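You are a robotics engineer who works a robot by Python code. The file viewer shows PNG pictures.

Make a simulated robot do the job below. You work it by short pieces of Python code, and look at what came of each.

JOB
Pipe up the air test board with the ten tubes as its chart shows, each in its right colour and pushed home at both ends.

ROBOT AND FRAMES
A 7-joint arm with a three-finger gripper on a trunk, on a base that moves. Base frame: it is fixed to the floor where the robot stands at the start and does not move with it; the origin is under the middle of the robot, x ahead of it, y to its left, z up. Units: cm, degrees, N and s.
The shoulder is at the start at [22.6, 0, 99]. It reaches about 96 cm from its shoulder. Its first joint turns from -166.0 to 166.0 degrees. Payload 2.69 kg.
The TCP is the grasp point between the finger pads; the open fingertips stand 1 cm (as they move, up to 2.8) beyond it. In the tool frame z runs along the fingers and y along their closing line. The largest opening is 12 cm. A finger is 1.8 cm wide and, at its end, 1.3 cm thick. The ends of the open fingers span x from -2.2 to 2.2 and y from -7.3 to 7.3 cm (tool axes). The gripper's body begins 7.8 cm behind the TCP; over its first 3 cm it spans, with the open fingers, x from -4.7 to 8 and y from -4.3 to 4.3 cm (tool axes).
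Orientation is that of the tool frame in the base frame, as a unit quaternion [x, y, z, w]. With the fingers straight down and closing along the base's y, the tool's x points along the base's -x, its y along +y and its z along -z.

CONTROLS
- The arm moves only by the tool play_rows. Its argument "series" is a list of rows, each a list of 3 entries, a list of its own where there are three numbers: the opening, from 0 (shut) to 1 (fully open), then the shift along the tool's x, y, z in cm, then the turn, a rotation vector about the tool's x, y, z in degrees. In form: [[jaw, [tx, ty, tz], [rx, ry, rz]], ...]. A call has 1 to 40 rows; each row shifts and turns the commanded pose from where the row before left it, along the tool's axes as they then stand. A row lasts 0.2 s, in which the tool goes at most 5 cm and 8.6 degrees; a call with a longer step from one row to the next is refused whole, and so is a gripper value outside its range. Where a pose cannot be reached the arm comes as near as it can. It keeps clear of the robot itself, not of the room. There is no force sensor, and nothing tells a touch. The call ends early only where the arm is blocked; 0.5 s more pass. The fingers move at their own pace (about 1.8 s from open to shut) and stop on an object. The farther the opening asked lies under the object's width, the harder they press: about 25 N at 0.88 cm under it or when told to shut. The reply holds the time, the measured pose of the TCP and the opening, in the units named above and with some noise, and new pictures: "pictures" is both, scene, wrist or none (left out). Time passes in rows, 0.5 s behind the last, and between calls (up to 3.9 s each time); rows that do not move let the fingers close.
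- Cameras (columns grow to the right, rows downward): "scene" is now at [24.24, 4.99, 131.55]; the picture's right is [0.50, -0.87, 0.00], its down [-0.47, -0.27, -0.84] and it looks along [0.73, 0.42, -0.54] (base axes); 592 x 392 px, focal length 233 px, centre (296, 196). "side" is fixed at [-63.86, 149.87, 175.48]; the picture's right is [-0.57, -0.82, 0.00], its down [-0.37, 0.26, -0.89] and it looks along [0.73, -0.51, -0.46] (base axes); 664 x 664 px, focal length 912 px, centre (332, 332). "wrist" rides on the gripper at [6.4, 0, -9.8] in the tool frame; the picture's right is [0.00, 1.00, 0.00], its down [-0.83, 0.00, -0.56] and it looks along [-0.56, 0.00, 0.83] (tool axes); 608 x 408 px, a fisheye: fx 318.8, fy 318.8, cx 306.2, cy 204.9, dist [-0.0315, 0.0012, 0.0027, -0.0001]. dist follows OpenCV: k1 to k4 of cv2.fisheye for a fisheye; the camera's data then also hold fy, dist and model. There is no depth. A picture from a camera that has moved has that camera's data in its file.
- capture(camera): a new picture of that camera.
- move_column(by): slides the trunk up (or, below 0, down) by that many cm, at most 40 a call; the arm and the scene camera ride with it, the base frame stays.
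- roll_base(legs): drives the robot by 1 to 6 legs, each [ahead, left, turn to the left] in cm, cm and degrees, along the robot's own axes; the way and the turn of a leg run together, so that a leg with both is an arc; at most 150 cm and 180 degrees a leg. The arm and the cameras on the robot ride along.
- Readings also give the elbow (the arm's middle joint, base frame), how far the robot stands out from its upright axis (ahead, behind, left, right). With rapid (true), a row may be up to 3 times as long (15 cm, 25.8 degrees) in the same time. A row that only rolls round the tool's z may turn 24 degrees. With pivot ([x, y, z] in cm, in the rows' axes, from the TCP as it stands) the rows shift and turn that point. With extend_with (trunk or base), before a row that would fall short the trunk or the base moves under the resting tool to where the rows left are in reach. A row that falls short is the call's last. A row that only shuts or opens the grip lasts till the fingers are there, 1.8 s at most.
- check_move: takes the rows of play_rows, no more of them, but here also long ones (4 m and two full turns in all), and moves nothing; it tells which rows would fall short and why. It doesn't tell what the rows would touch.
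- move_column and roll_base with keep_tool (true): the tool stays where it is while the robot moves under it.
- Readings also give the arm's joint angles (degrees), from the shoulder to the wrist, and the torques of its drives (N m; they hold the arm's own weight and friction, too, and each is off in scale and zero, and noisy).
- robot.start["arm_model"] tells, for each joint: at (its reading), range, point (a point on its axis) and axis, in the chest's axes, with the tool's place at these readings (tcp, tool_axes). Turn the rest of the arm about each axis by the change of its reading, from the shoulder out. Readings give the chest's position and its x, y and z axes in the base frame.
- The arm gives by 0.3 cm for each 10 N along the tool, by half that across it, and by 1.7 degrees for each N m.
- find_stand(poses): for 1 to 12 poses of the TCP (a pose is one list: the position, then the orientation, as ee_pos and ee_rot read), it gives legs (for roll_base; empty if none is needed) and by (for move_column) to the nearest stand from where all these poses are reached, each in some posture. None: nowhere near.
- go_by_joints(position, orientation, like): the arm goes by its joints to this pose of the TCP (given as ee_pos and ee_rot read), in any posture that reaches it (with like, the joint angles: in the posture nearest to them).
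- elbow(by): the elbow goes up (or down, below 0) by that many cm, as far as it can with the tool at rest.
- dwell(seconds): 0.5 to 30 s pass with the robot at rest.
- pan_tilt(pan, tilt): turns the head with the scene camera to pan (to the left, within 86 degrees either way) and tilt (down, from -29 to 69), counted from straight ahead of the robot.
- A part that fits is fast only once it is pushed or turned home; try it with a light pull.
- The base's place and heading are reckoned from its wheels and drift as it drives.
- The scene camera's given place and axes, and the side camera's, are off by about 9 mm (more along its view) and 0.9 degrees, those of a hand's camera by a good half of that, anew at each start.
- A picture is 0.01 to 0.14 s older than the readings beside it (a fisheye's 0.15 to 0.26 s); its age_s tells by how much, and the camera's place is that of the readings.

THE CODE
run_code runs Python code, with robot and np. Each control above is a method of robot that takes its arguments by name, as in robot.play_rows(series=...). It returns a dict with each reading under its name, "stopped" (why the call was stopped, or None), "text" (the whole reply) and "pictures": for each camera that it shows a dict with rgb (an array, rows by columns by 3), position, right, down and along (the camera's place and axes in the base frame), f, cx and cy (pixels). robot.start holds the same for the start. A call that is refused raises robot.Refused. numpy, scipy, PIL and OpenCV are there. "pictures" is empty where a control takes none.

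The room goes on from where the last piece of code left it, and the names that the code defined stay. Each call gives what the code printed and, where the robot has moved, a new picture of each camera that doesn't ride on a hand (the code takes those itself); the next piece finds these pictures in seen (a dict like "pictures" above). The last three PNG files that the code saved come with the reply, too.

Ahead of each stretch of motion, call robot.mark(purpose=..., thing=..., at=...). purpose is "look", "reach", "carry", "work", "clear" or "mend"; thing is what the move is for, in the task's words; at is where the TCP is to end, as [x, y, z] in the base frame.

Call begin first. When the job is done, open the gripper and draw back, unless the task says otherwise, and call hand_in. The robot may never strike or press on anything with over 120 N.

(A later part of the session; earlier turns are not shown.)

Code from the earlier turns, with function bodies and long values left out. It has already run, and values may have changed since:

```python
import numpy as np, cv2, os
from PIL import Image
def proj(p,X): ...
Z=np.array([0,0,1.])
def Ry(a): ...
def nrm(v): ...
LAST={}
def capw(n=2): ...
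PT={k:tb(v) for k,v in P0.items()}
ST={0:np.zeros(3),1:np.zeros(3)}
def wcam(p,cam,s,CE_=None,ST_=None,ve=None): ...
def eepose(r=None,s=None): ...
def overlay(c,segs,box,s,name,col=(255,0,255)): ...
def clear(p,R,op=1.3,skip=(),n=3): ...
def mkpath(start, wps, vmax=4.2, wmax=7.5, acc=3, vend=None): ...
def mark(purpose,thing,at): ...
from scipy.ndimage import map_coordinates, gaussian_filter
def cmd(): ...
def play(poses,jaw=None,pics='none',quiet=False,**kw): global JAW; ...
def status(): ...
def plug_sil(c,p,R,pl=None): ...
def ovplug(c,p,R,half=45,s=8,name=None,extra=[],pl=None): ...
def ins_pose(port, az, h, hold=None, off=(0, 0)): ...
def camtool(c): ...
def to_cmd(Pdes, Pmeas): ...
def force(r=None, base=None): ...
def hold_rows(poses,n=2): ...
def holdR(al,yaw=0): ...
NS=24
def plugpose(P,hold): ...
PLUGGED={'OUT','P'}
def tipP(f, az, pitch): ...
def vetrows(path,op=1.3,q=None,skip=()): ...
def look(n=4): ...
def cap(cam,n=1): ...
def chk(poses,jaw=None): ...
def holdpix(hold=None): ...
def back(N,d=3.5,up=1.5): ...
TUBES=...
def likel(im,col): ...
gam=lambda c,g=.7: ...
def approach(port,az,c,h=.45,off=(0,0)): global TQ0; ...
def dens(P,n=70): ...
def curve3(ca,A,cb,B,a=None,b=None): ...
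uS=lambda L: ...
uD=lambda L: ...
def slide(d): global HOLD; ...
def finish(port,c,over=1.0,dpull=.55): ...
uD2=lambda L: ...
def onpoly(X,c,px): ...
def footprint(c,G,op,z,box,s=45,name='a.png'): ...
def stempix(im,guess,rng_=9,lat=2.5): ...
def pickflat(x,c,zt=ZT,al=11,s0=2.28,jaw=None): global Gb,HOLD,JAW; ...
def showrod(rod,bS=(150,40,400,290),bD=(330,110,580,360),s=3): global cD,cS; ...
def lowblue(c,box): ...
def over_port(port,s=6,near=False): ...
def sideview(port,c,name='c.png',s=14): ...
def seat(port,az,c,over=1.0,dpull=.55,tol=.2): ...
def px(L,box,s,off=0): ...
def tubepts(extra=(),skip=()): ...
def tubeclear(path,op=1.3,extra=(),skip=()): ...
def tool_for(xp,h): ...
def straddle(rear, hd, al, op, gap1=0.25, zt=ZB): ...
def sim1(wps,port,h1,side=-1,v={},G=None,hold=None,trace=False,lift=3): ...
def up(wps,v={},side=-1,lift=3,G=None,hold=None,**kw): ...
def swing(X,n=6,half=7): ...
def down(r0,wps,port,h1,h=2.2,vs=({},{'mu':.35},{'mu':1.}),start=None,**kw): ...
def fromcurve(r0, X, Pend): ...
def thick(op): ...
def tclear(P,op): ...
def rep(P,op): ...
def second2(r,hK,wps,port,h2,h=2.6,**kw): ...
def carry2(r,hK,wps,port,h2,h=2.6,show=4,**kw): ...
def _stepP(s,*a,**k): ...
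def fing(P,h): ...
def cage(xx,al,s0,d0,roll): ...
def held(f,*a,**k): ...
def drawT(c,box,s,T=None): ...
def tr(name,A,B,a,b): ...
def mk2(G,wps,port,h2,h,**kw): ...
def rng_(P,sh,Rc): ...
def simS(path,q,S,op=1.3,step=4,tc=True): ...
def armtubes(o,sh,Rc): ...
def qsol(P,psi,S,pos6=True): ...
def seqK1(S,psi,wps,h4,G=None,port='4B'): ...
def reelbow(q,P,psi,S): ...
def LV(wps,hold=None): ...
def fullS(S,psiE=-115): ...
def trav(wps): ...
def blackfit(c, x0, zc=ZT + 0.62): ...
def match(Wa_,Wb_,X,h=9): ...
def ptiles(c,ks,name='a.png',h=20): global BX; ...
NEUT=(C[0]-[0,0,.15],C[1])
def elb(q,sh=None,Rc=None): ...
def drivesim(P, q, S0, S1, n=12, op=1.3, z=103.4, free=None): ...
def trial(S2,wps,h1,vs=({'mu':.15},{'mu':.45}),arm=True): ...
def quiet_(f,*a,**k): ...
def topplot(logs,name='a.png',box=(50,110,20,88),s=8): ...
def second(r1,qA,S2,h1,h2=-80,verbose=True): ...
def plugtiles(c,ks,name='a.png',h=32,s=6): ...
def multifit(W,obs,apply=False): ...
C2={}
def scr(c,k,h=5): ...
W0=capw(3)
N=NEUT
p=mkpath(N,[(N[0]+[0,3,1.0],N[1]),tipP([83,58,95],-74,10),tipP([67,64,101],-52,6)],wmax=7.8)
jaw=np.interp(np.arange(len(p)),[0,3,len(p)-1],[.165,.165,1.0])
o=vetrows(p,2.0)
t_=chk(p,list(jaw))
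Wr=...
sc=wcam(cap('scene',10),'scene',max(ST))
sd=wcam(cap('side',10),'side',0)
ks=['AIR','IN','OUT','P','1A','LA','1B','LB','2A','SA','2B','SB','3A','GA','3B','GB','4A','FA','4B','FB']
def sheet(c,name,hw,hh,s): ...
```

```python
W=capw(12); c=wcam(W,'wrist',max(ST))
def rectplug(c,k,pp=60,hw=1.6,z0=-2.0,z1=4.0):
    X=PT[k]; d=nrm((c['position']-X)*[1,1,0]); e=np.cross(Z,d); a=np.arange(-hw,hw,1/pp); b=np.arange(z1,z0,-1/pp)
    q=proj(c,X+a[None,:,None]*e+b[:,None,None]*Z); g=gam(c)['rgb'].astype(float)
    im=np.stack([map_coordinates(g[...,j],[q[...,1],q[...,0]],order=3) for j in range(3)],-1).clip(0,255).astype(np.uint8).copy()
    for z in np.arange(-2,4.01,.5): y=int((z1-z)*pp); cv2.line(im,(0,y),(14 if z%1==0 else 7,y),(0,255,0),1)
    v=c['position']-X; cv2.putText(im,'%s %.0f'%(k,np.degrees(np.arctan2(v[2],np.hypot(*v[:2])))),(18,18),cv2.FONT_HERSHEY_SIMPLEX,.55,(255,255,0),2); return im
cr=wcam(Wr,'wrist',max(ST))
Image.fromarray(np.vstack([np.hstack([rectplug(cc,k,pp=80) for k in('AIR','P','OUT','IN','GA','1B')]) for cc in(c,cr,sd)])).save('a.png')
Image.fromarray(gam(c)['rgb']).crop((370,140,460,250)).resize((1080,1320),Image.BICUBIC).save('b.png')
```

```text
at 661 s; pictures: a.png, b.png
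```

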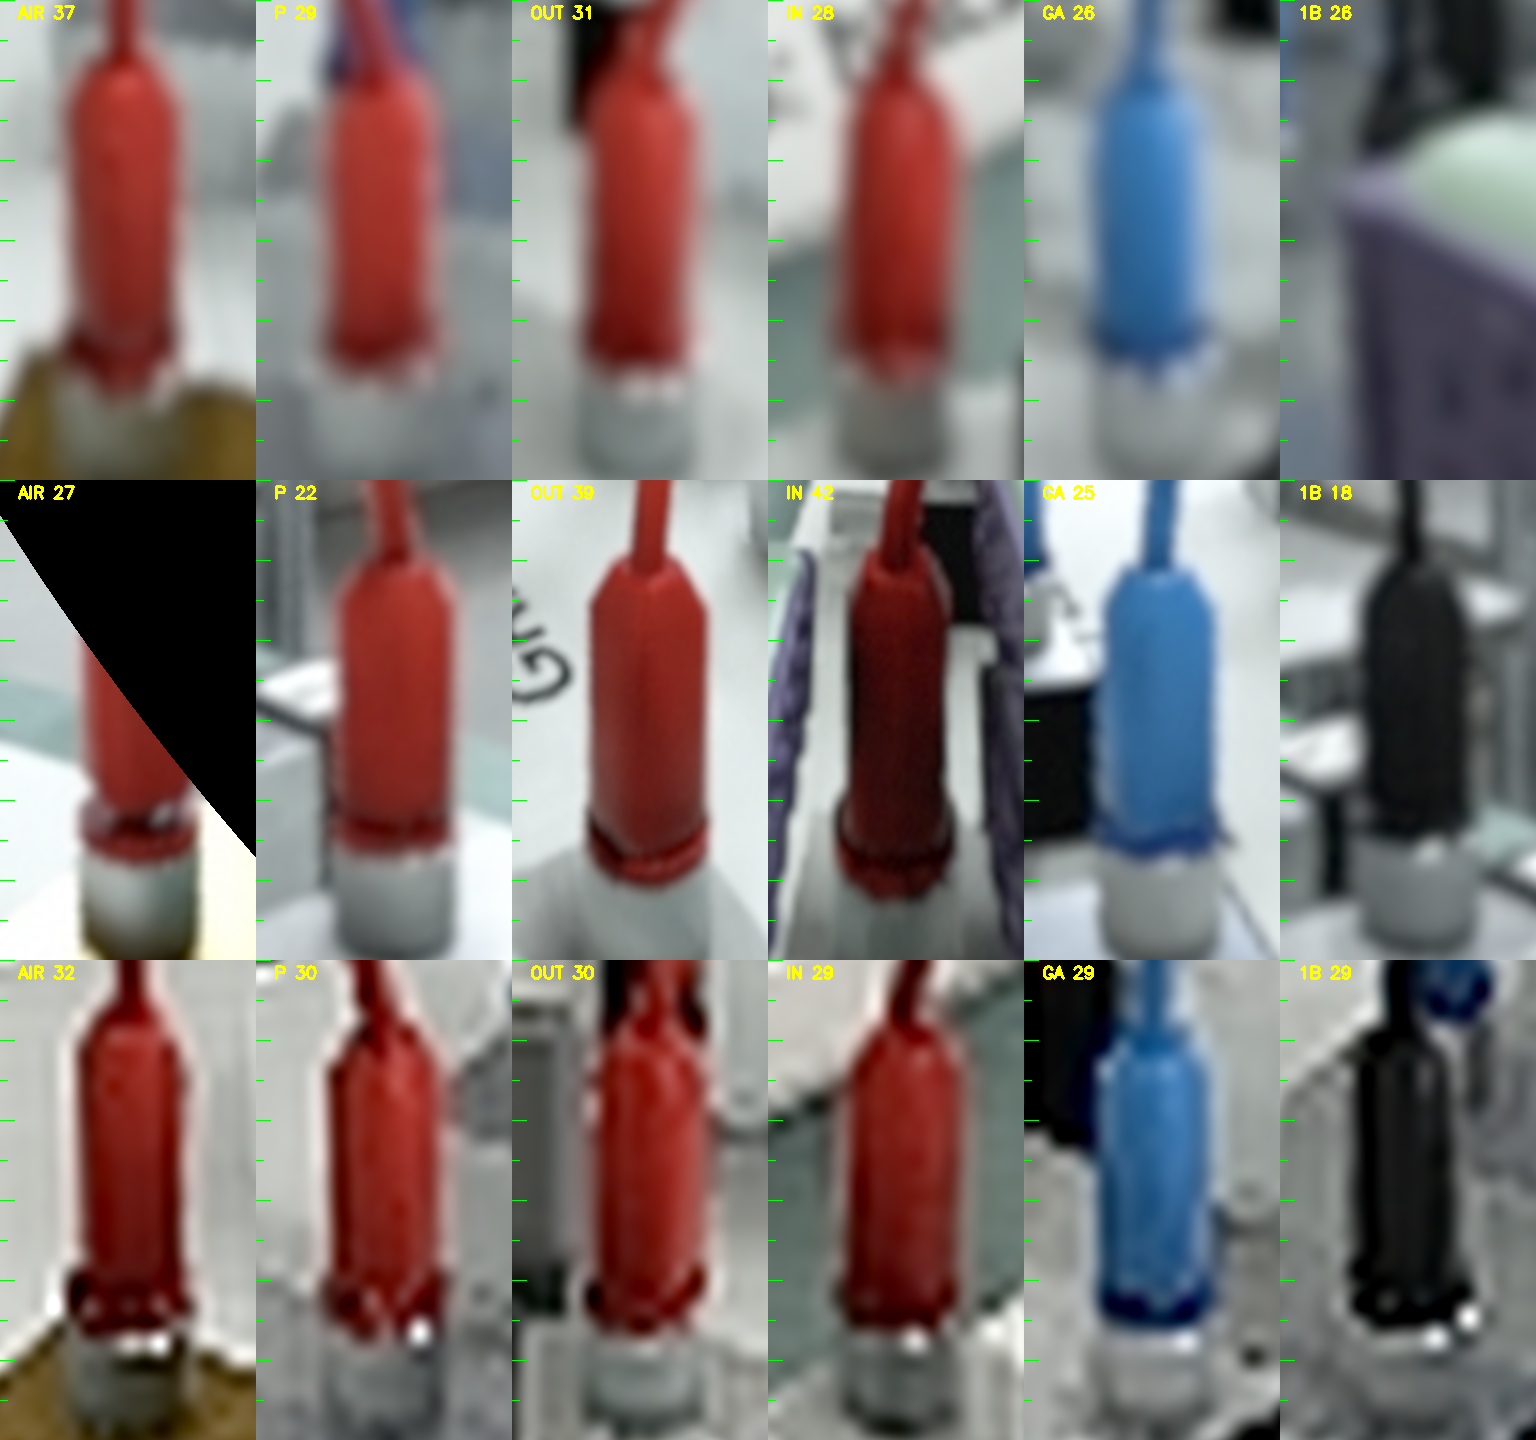

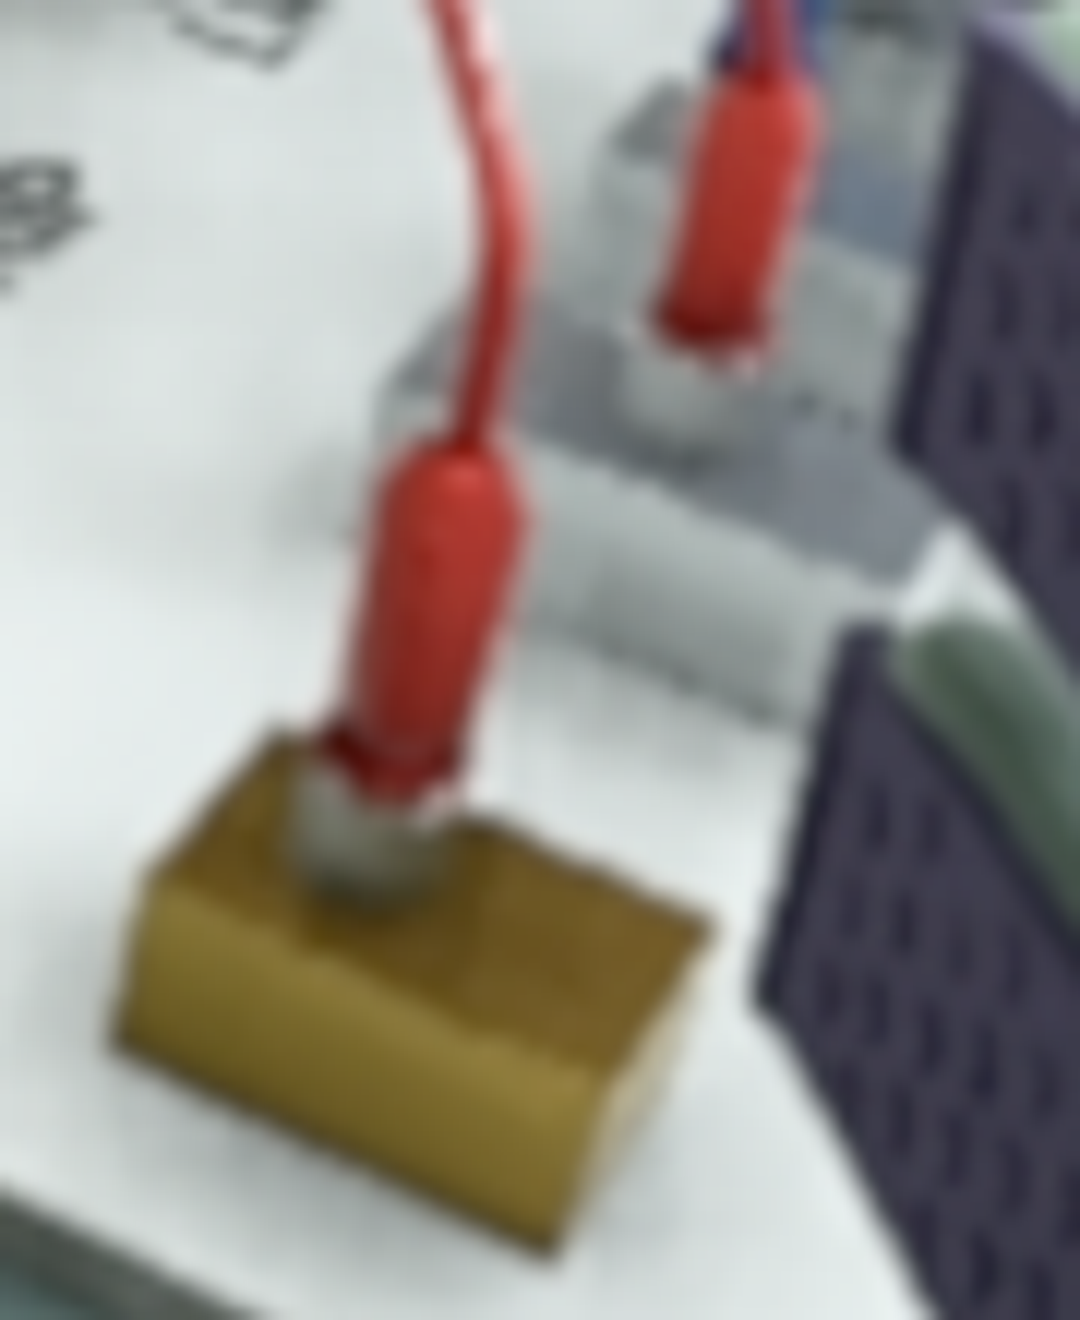

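```python
def rsheet(c,ks,name,pp=50,n=10):
    ims=[rectplug(c,k,pp=pp) for k in ks]
    for im in ims: y=int((4-3.15)*pp); cv2.line(im,(0,y),(im.shape[1],y),(0,255,0),1); y=int((4+.6)*pp); cv2.line(im,(0,y),(im.shape[1],y),(0,255,0),1)
    Image.fromarray(np.vstack([np.hstack(ims[i:i+n]) for i in range(0,len(ims),n)])).save(name)
sd=wcam(cap('side',16),'side',0); sc=wcam(cap('scene',16),'scene',max(ST))
rsheet(sd,ks,'a.png'); rsheet(sc,ks,'b.png'); rsheet(cr,ks,'c.png')
```

```text
at 661 s; pictures: a.png, b.png, c.png
```

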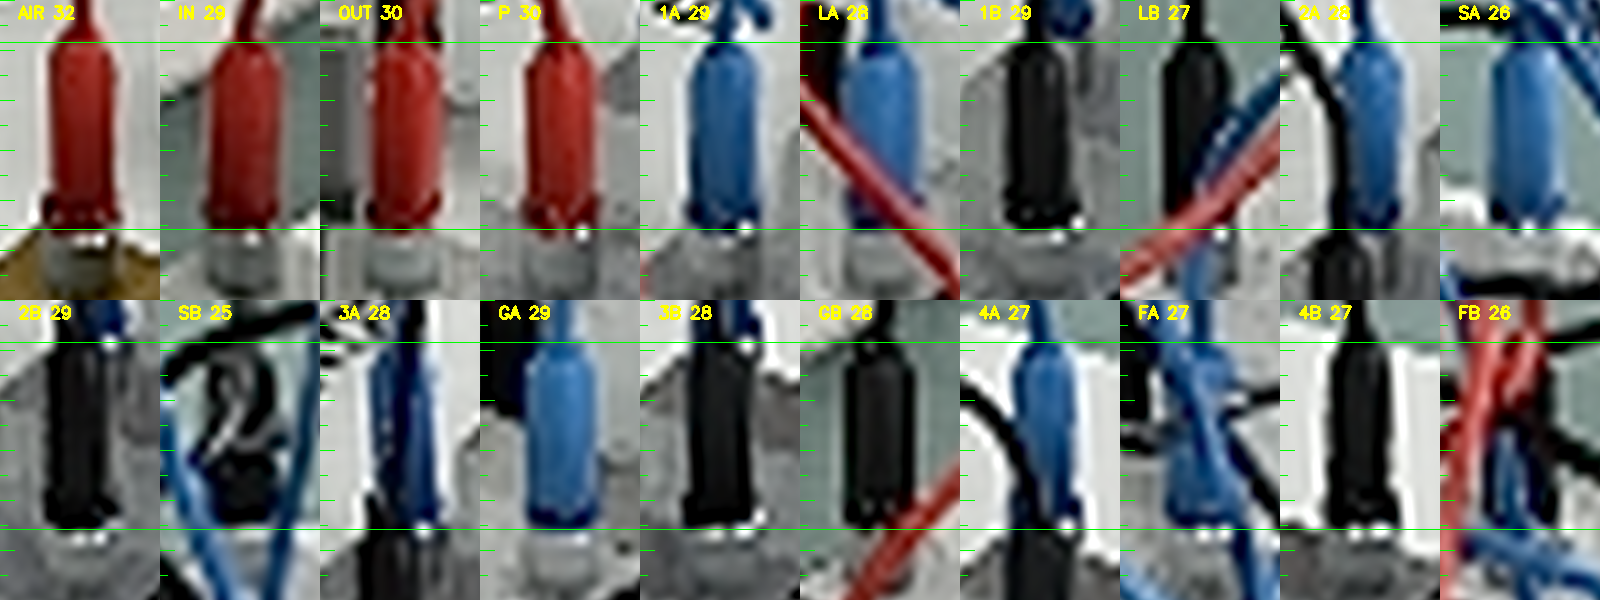

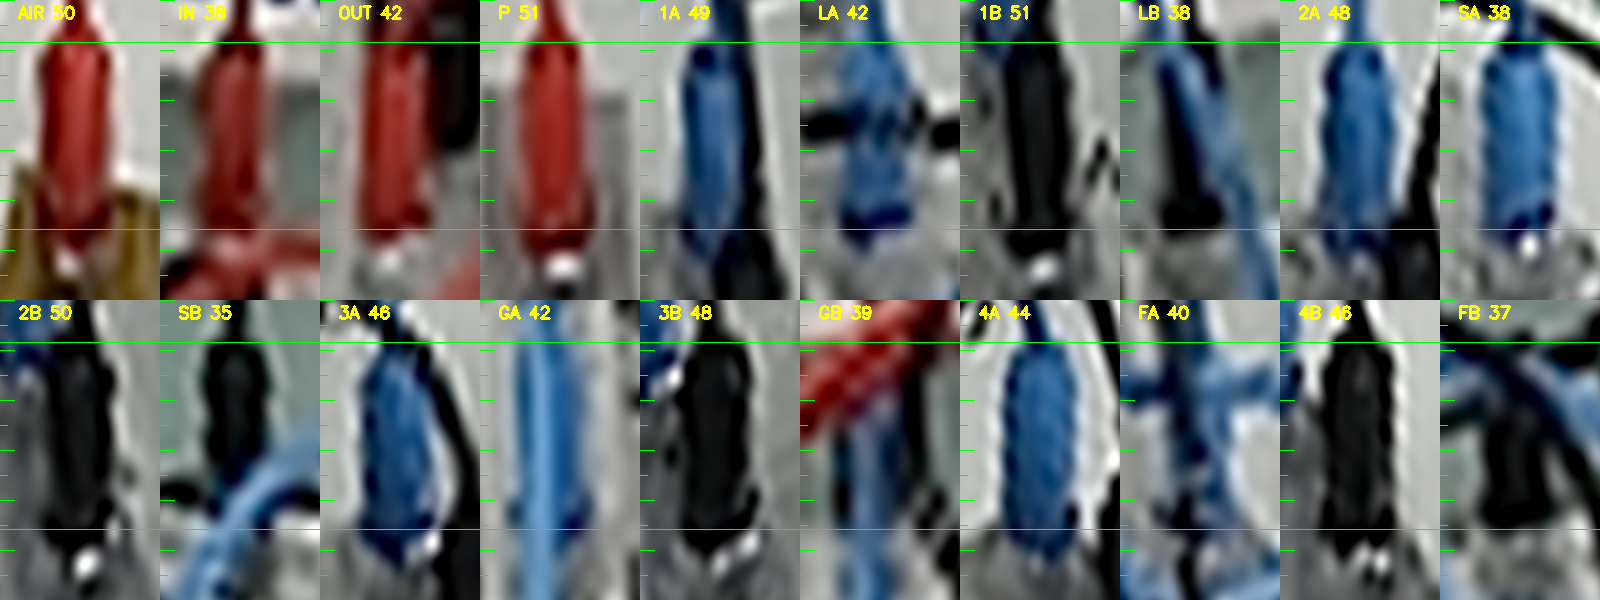

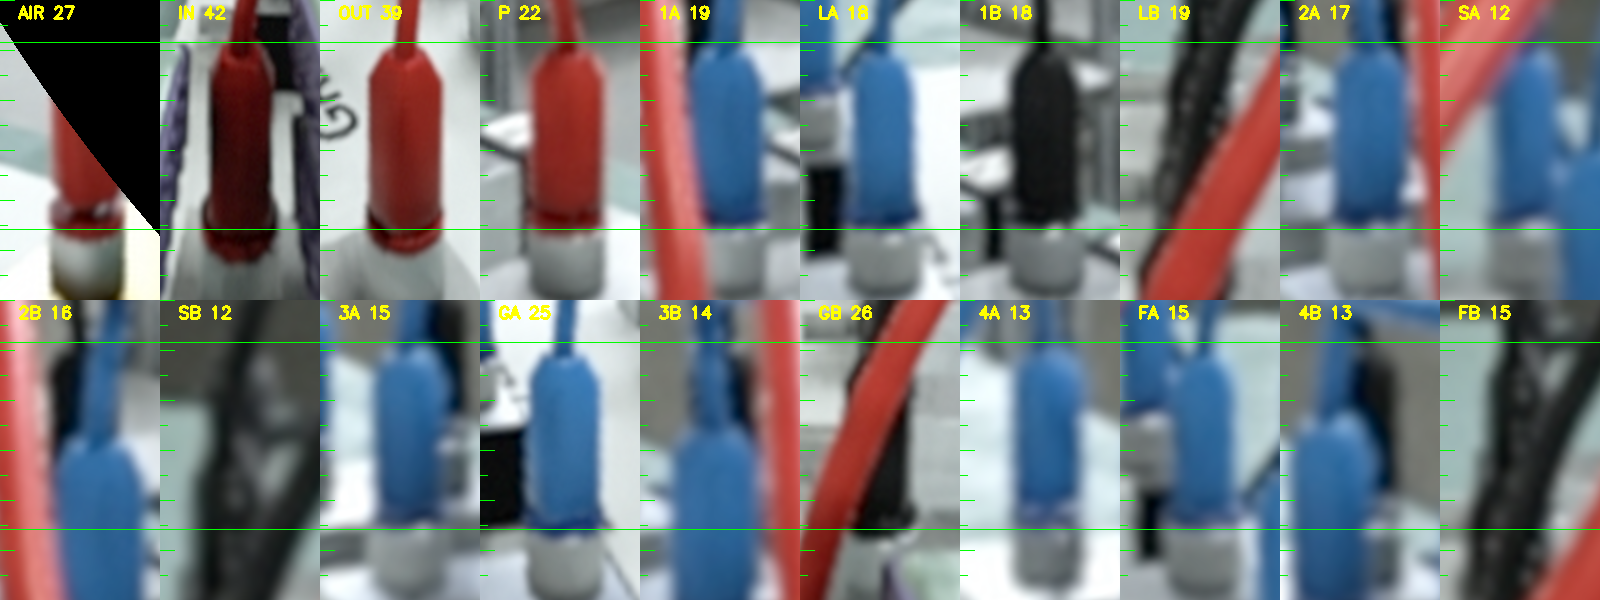

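```python
HOLD=(np.array([-2.5,-.09,2.9]),holdR(9.6,.5)); h1=-42
GA_=ins_pose('AIR',h1,-1.25); preA=back(GA_,3.0,.3); print(clear(*ins_pose('AIR',h1,-1.5),op=1.3,n=4,skip=('AIRplug',)))
p=mkpath(cmd(),[tipP([62.5,53,92.5],-45,9),preA],wmax=7.8); jaw=np.interp(np.arange(len(p)+3),[0,len(p)-3],[.85,.22]); o=vetrows(p+mkpath(preA,[GA_]),2.6); print(len(p),[clear(*P,op=12*j)[0] for P,j in zip(p,jaw)]); print(chk(p+mkpath(preA,[GA_]),.22))
Image.fromarray(np.hstack([cv2.resize(drawT(c,(240,0,520,280),3,{'r':TUBES['R2']}),(780,780)),cv2.resize(drawT(sd,(240,240,440,440),4,{'r':TUBES['R2']}),(780,780))])).save('a.png')
```

```text
[(0.26, 'pair', 'AIR'), (1.71, 'pair', 'blk'), (4.39, 'pair', 'board'), (4.73, 'links', 'screws')]
  end q [-113.   43.   87.  133.   76.   58.   43.] psi 136 min margin 14.4 max step 7 arm (9.4, 'table') err 0.01
  rows 12 hand ((0.55, 'single', 'AIRplug'), 10) psi [131, 131, 132, 133, 134, 135, 135, 136, 136, 136, 136, 136]
9 [(15.39, 'panel', 'table'), (14.46, 'panel', 'table'), (12.91, 'panel', 'table'), (10.9, 'panel', 'table'), (8.74, 'pair', 'screws'), (5.82, 'pair', 'blk'), (3.4, 'pair', 'blk'), (2.47, 'pair', 'blk'), (1.93, 'single', 'AIRplug')]
every row is in reach
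at 661 s; pictures: scene, side, a.png
```

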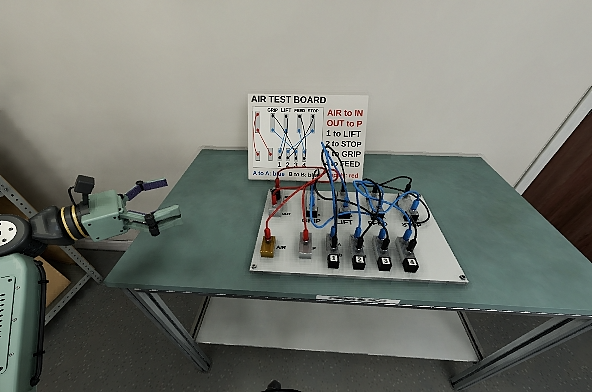

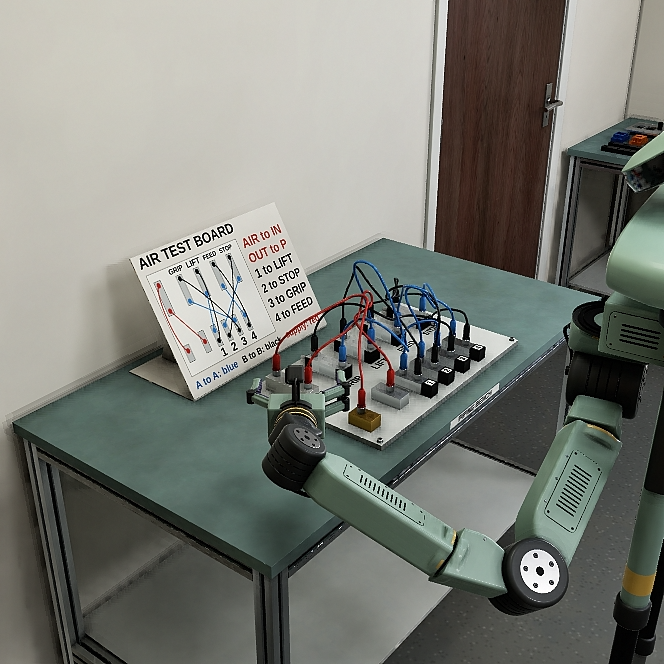

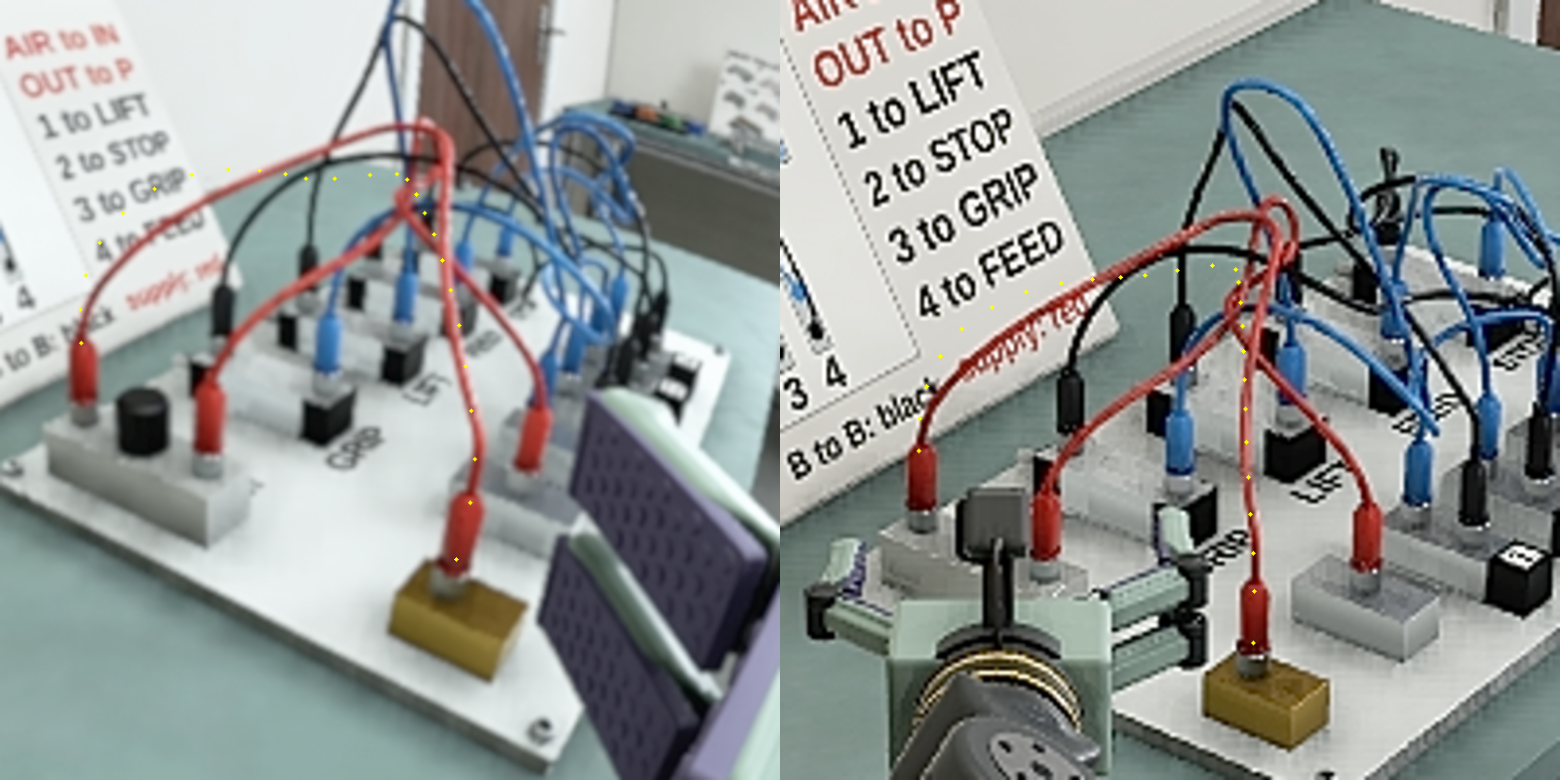

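```python
mark('mend','red tube end in AIR (stands 2.5 mm proud)',GA_[0])
pp_=hold_rows(p,2); play(pp_,[float(j) for j in jaw[:len(pp_)]])
W=capw(6); c=wcam(W,'wrist',max(ST)); Image.fromarray(gam(c)['rgb']).resize((1520,1020),Image.BICUBIC).save('b.png')
Image.fromarray(np.vstack([np.hstack([rectplug(c,k,pp=70) for k in ks_]) for ks_ in(('AIR','P','OUT','1B','2B','3B','4B'),('GB','LB','FB','SB','FA','SA','4A'))])).save('a.png')
```

```text
t 663.6 tcp [63.21 49.74 90.6 ] err [0.11 0.04 0.1 ] rot err [0.01 0.19 0.12] open 2.68 
   q [-117.6, 42.7, 86.0, 132.6, 71.9, 61.0, 45.4] psi 136 cz 103.36 tq [0.22, 7.06, -6.63, 6.56, -1.04, -1.4, -0.22]
at 664 s; pictures: scene, side, b.png, a.png
```

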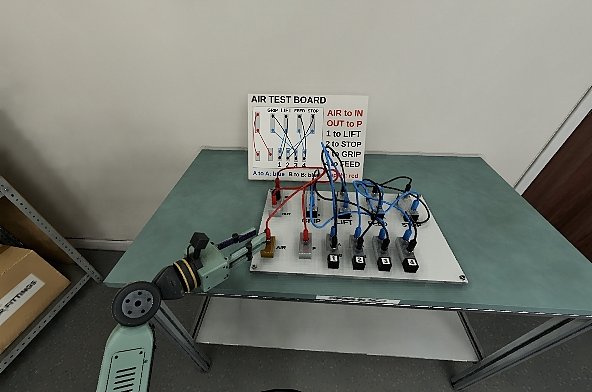

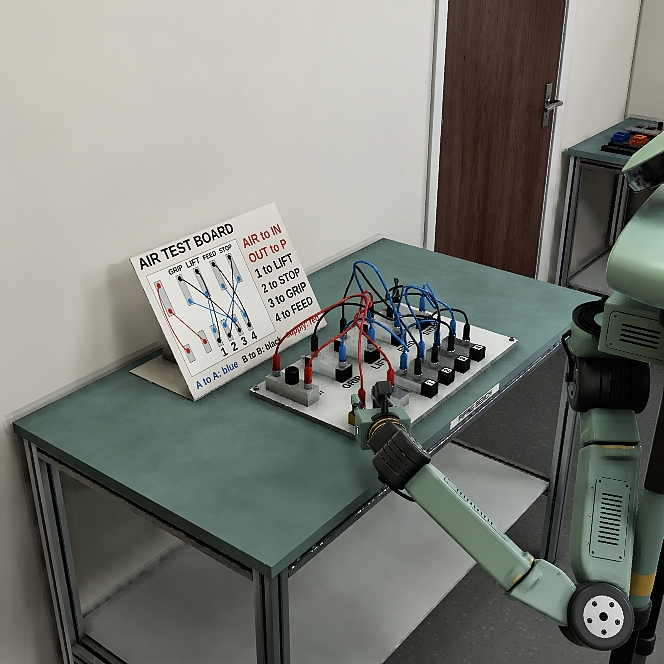

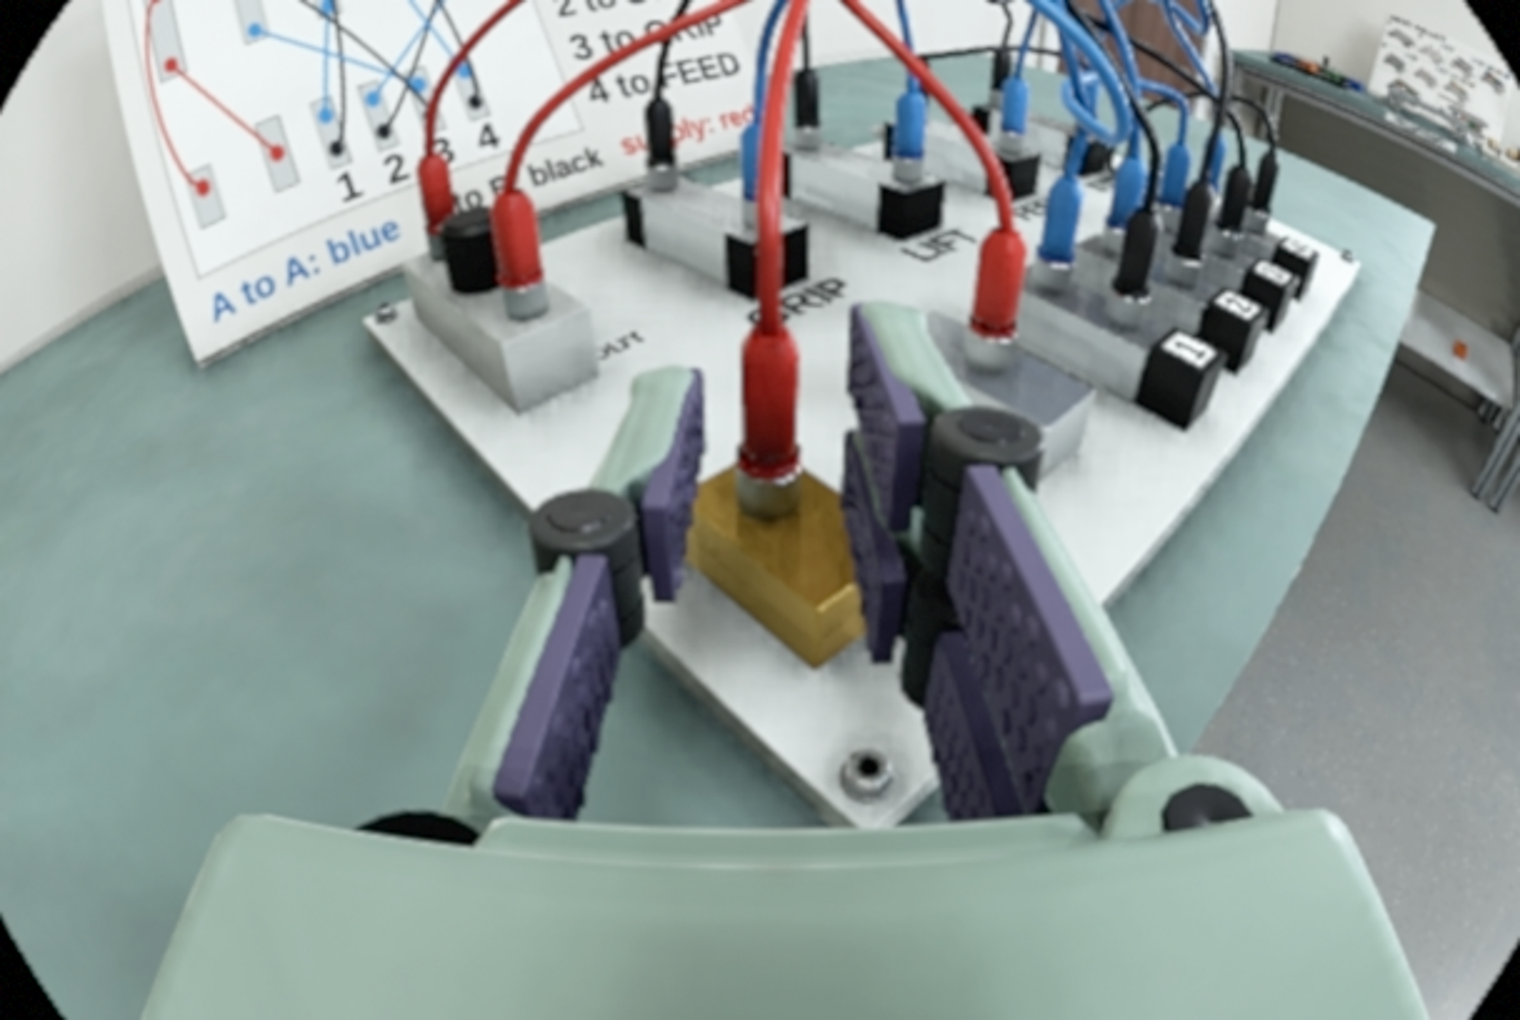

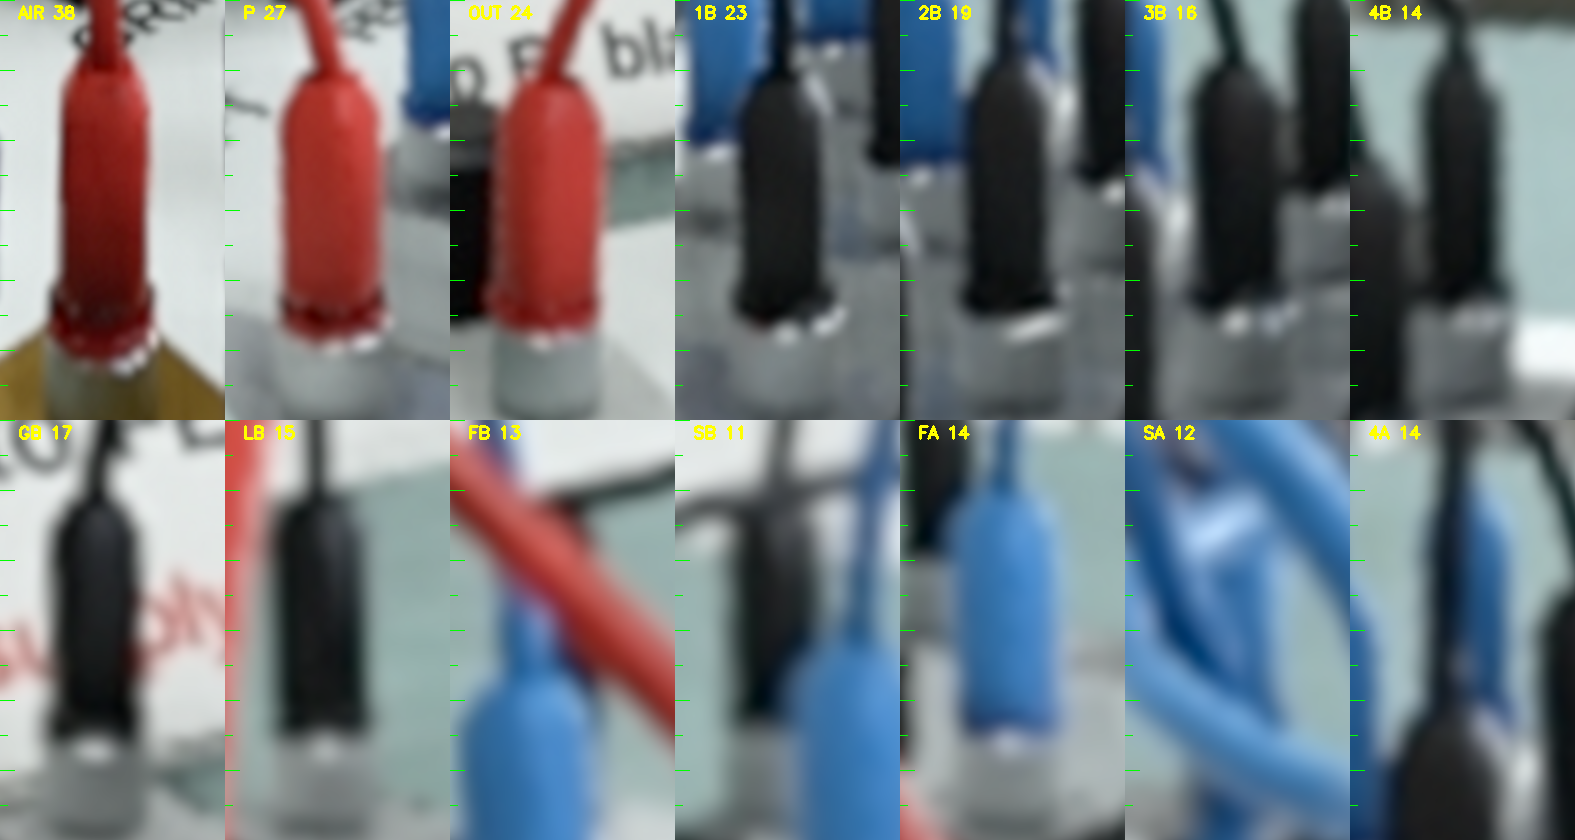

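```python
snl=scr(c,'s_nl'); print(snl-proj(c,PT['s_nl']))
d_=nrm((c['position']-PT['AIR'])*[1,1,0]); e_=np.cross(Z,d_); Xm=PT['AIR']+[0,0,1.5]
cm=multifit(W,[(PT['s_nl'],snl,.4),(Xm,proj(c,Xm-e_*.11),.3),(PT['P']+[0,0,1.5],proj(c,PT['P']+[0,0,1.5]-e_*.07),.8)]); print('cam tool - cmd',camtool(cm)[0]-cmd()[0])
Gc=to_cmd(GA_,camtool(cm)); Gc=(Gc[0],GA_[1]); print(Gc[0]-GA_[0])
play(hold_rows(mkpath(cmd(),[Gc],vmax=1.3,acc=2)),quiet=True); TQ0=np.array(LAST['joint torques'])
W1=capw(3); c1=wcam(W1,'wrist',max(ST)); print(holdpix())
Image.fromarray(np.hstack([cv2.resize(ovplug(gam(c1),*plugpose(camtool(c1),HOLD),55,5),(700,700))])).save('a.png'); status()
```

```text
[-2.26  2.07]
stand [-1.1   0.12 -0.8 ] -> [-1.   -0.04 -0.65] ve [ 0.    0.05  0.07 -0.04  0.01 -0.05] res [[0.1, -0.2], [-0.1, 0.2], [0.4, -0.1]]
cam tool - cmd [ 0.02 -0.12 -0.18]
[-0.02  0.12  0.18]
{'tip': array([308.78, 228.9 ]), 'front': array([308.82, 215.04]), 'rim': array([308.8 , 165.48])}
t 665.1 tcp [65.51 47.8  90.17] err [ 0.19 -0.02 -0.21] rot err [0.01 0.03 0.09] open 2.68 
   q [-112.9, 42.8, 86.6, 132.3, 75.8, 57.5, 43.1] psi 135 cz 103.36 tq [-1.5, 6.55, -7.53, 6.15, -0.9, -1.35, -0.25]
at 665 s; pictures: scene, side, a.png
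```

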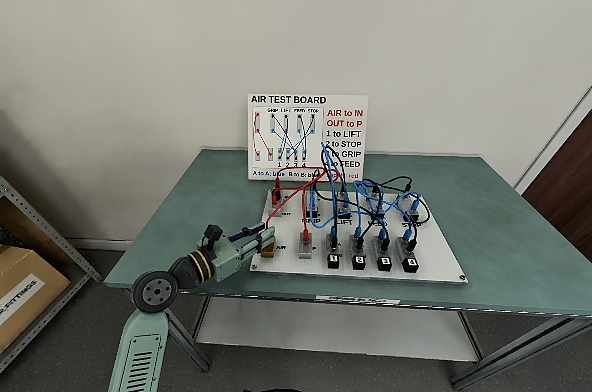

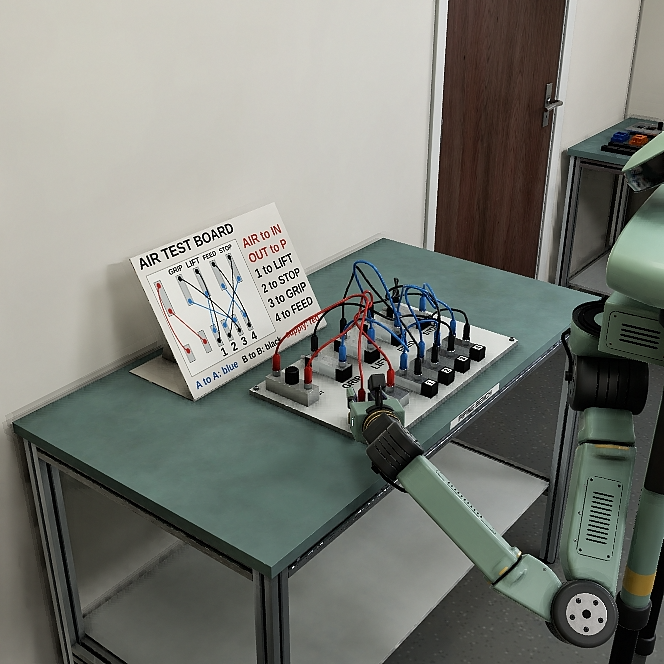

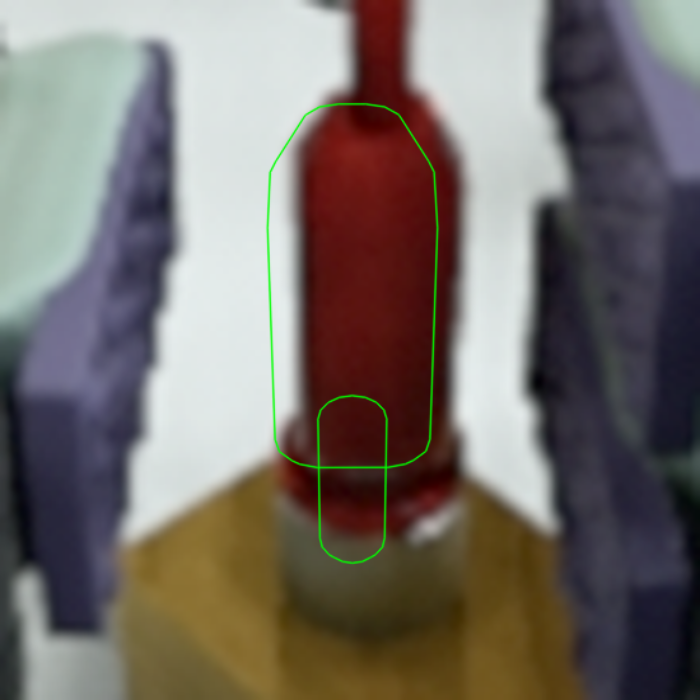

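```python
C=cmd(); Nn=(C[0]+C[1][:,1]*.17,C[1]); play([Nn,Nn],[.19,0],quiet=True); print('open',LAST['opening'],'F',force(base=TQ0)); Wa=capw(3); ez=eepose()[0][2]-cmd()[0][2]
play(hold_rows([(Nn[0]-[0,0,d],Nn[1]) for d in(.3,.6,.85,1.05)]),quiet=True); print('pushed F',force(base=TQ0),'ee',eepose()[0][2],eepose()[0]-cmd()[0],'free err',ez); Wb=capw(3)
def strip3(Ws,name,box=(284,150,334,245),s=8): Image.fromarray(np.hstack([np.array(Image.fromarray(gam(w)['rgb']).crop(box).resize(((box[2]-box[0])*s,(box[3]-box[1])*s),Image.BICUBIC)) for w in Ws])).save(name)
strip3([W1,Wa,Wb,Wr],'a.png')
```

```text
open 1.31 F [1.93 1.01 1.37]
pushed F [ 2.92  2.06 20.67] ee 89.97 [0.11 0.09 0.65] free err -0.05423890831744416
at 667 s; pictures: scene, side, a.png
```

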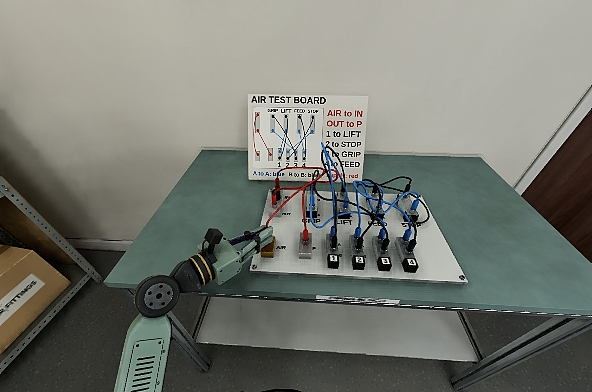

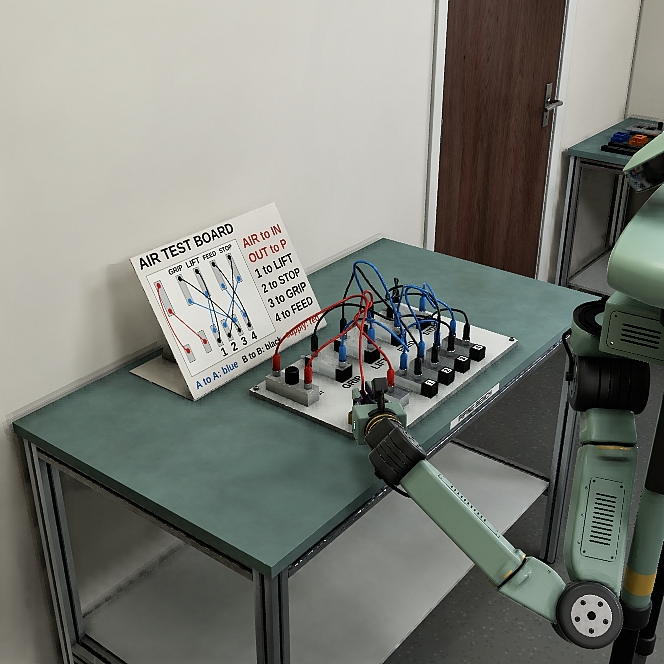

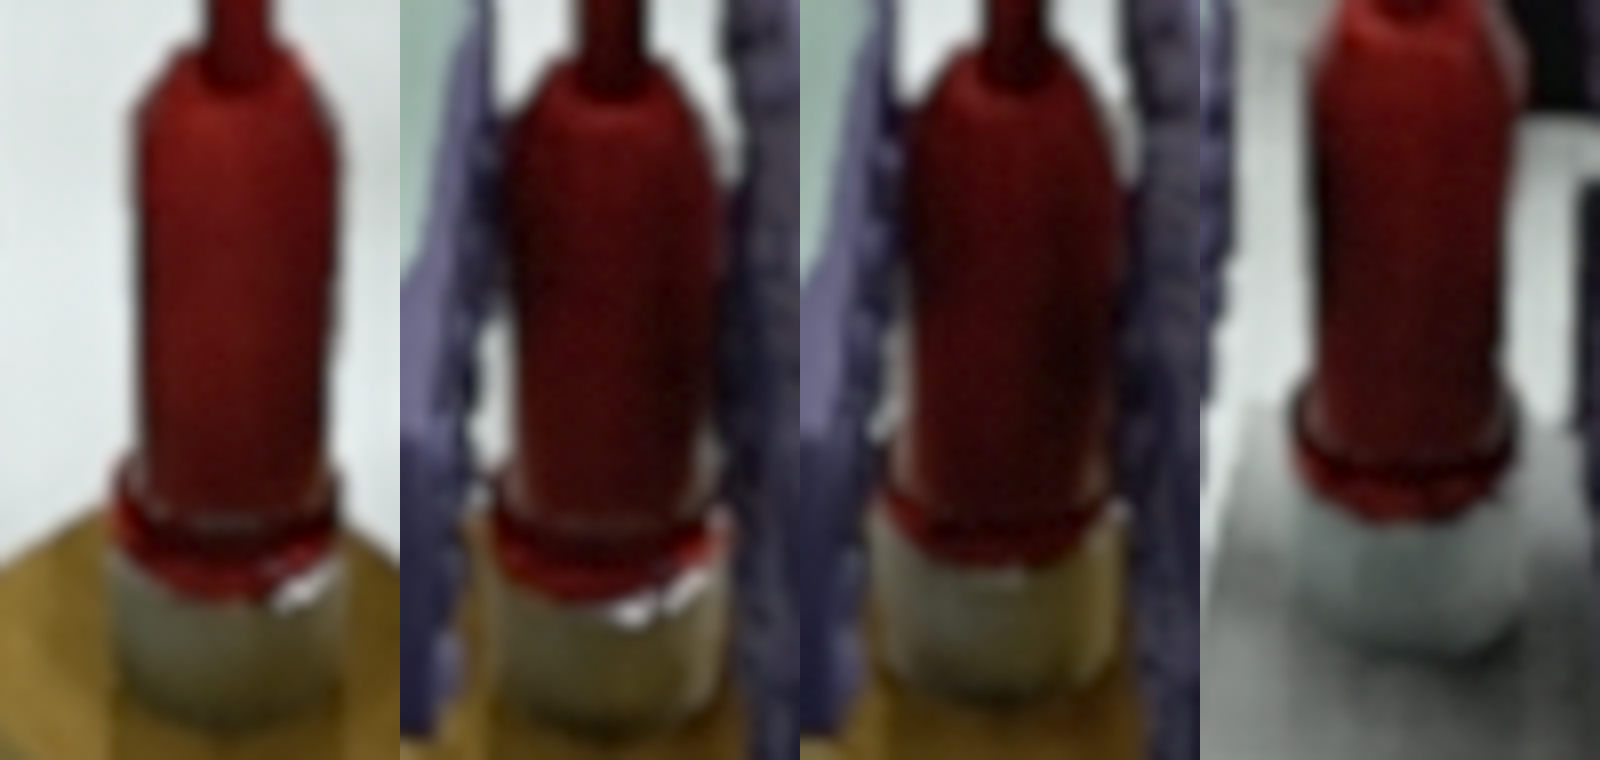

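```python
def prof(w,xc=309,y0=140,y1=245,hw=3):
    im=w['rgb'][y0:y1,xc-hw:xc+hw+1].astype(float).mean(1); return im
names=['IN held 3N','IN released','AIR proud','AIR gripped','AIR pushed']; Ws=[W0,Wr,W1,Wa,Wb]; xs=[309,309,312,309,309]
ims=[]
for n_,w,xc in zip(names,Ws,xs):
    box=(xc-22,140,xc+22,245); s=8; g=(255*(w['rgb']/255.)**.55).astype(np.uint8); im=np.array(Image.fromarray(g).crop(box).resize((44*s,105*s),Image.BICUBIC)); 
    for y in range(140,245,5): cv2.line(im,(0,(y-140)*s),(12 if y%10==0 else 6,(y-140)*s),(0,255,0),1)
    cv2.putText(im,n_,(14,20),cv2.FONT_HERSHEY_SIMPLEX,.6,(255,255,0),2); ims.append(im)
    P_=prof(w,xc); print(n_,'R',np.round(P_[60:92,0]).astype(int).tolist()); print('     G',np.round(P_[60:92,1]).astype(int).tolist())
Image.fromarray(np.hstack(ims)).save('a.png')
```

```text
IN held 3N R [17, 18, 19, 18, 19, 20, 21, 21, 23, 22, 16, 13, 19, 30, 33, 28, 27, 36, 44, 44, 43, 42, 42, 42, 42, 43, 43, 43, 40, 36, 29, 22]
     G [2, 3, 3, 2, 2, 3, 3, 3, 5, 6, 3, 0, 1, 4, 4, 4, 13, 31, 46, 49, 49, 48, 48, 48, 49, 50, 49, 48, 45, 40, 33, 26]
IN released R [26, 25, 25, 24, 24, 24, 23, 19, 14, 14, 19, 27, 32, 32, 30, 38, 48, 51, 49, 46, 45, 44, 43, 43, 42, 42, 40, 36, 33, 29, 24, 20]
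     G [4, 3, 3, 3, 3, 4, 4, 3, 1, 0, 1, 3, 4, 5, 10, 27, 46, 56, 56, 53, 52, 51, 50, 49, 48, 47, 45, 41, 37, 33, 28, 23]
AIR proud R [44, 42, 41, 39, 38, 37, 36, 35, 34, 33, 32, 31, 31, 31, 32, 31, 23, 19, 20, 23, 31, 41, 48, 48, 47, 49, 52, 51, 49, 48, 47, 45]
     G [5, 5, 5, 5, 4, 4, 3, 3, 3, 3, 3, 4, 4, 6, 13, 15, 9, 4, 2, 2, 2, 4, 6, 6, 13, 26, 39, 43, 43, 44, 43, 40]
AIR gripped R [29, 29, 28, 27, 27, 26, 27, 27, 26, 25, 24, 24, 24, 25, 28, 29, 25, 19, 17, 18, 21, 30, 37, 37, 37, 53, 68, 60, 43, 36, 37, 38]
     G [3, 3, 3, 3, 3, 3, 3, 4, 3, 3, 3, 3, 3, 4, 7, 10, 8, 4, 2, 1, 1, 2, 4, 4, 10, 37, 59, 55, 39, 31, 32, 32]
AIR pushed R [22, 22, 21, 21, 20, 19, 19, 18, 17, 16, 16, 16, 16, 17, 15, 14, 14, 18, 22, 24, 27, 37, 44, 41, 36, 36, 37, 37, 36, 36, 36, 35]
     G [2, 2, 3, 3, 2, 2, 2, 2, 2, 2, 2, 2, 2, 3, 2, 1, 0, 1, 2, 3, 10, 26, 38, 37, 32, 32, 33, 34, 33, 32, 31, 30]
at 667 s; pictures: a.png
```

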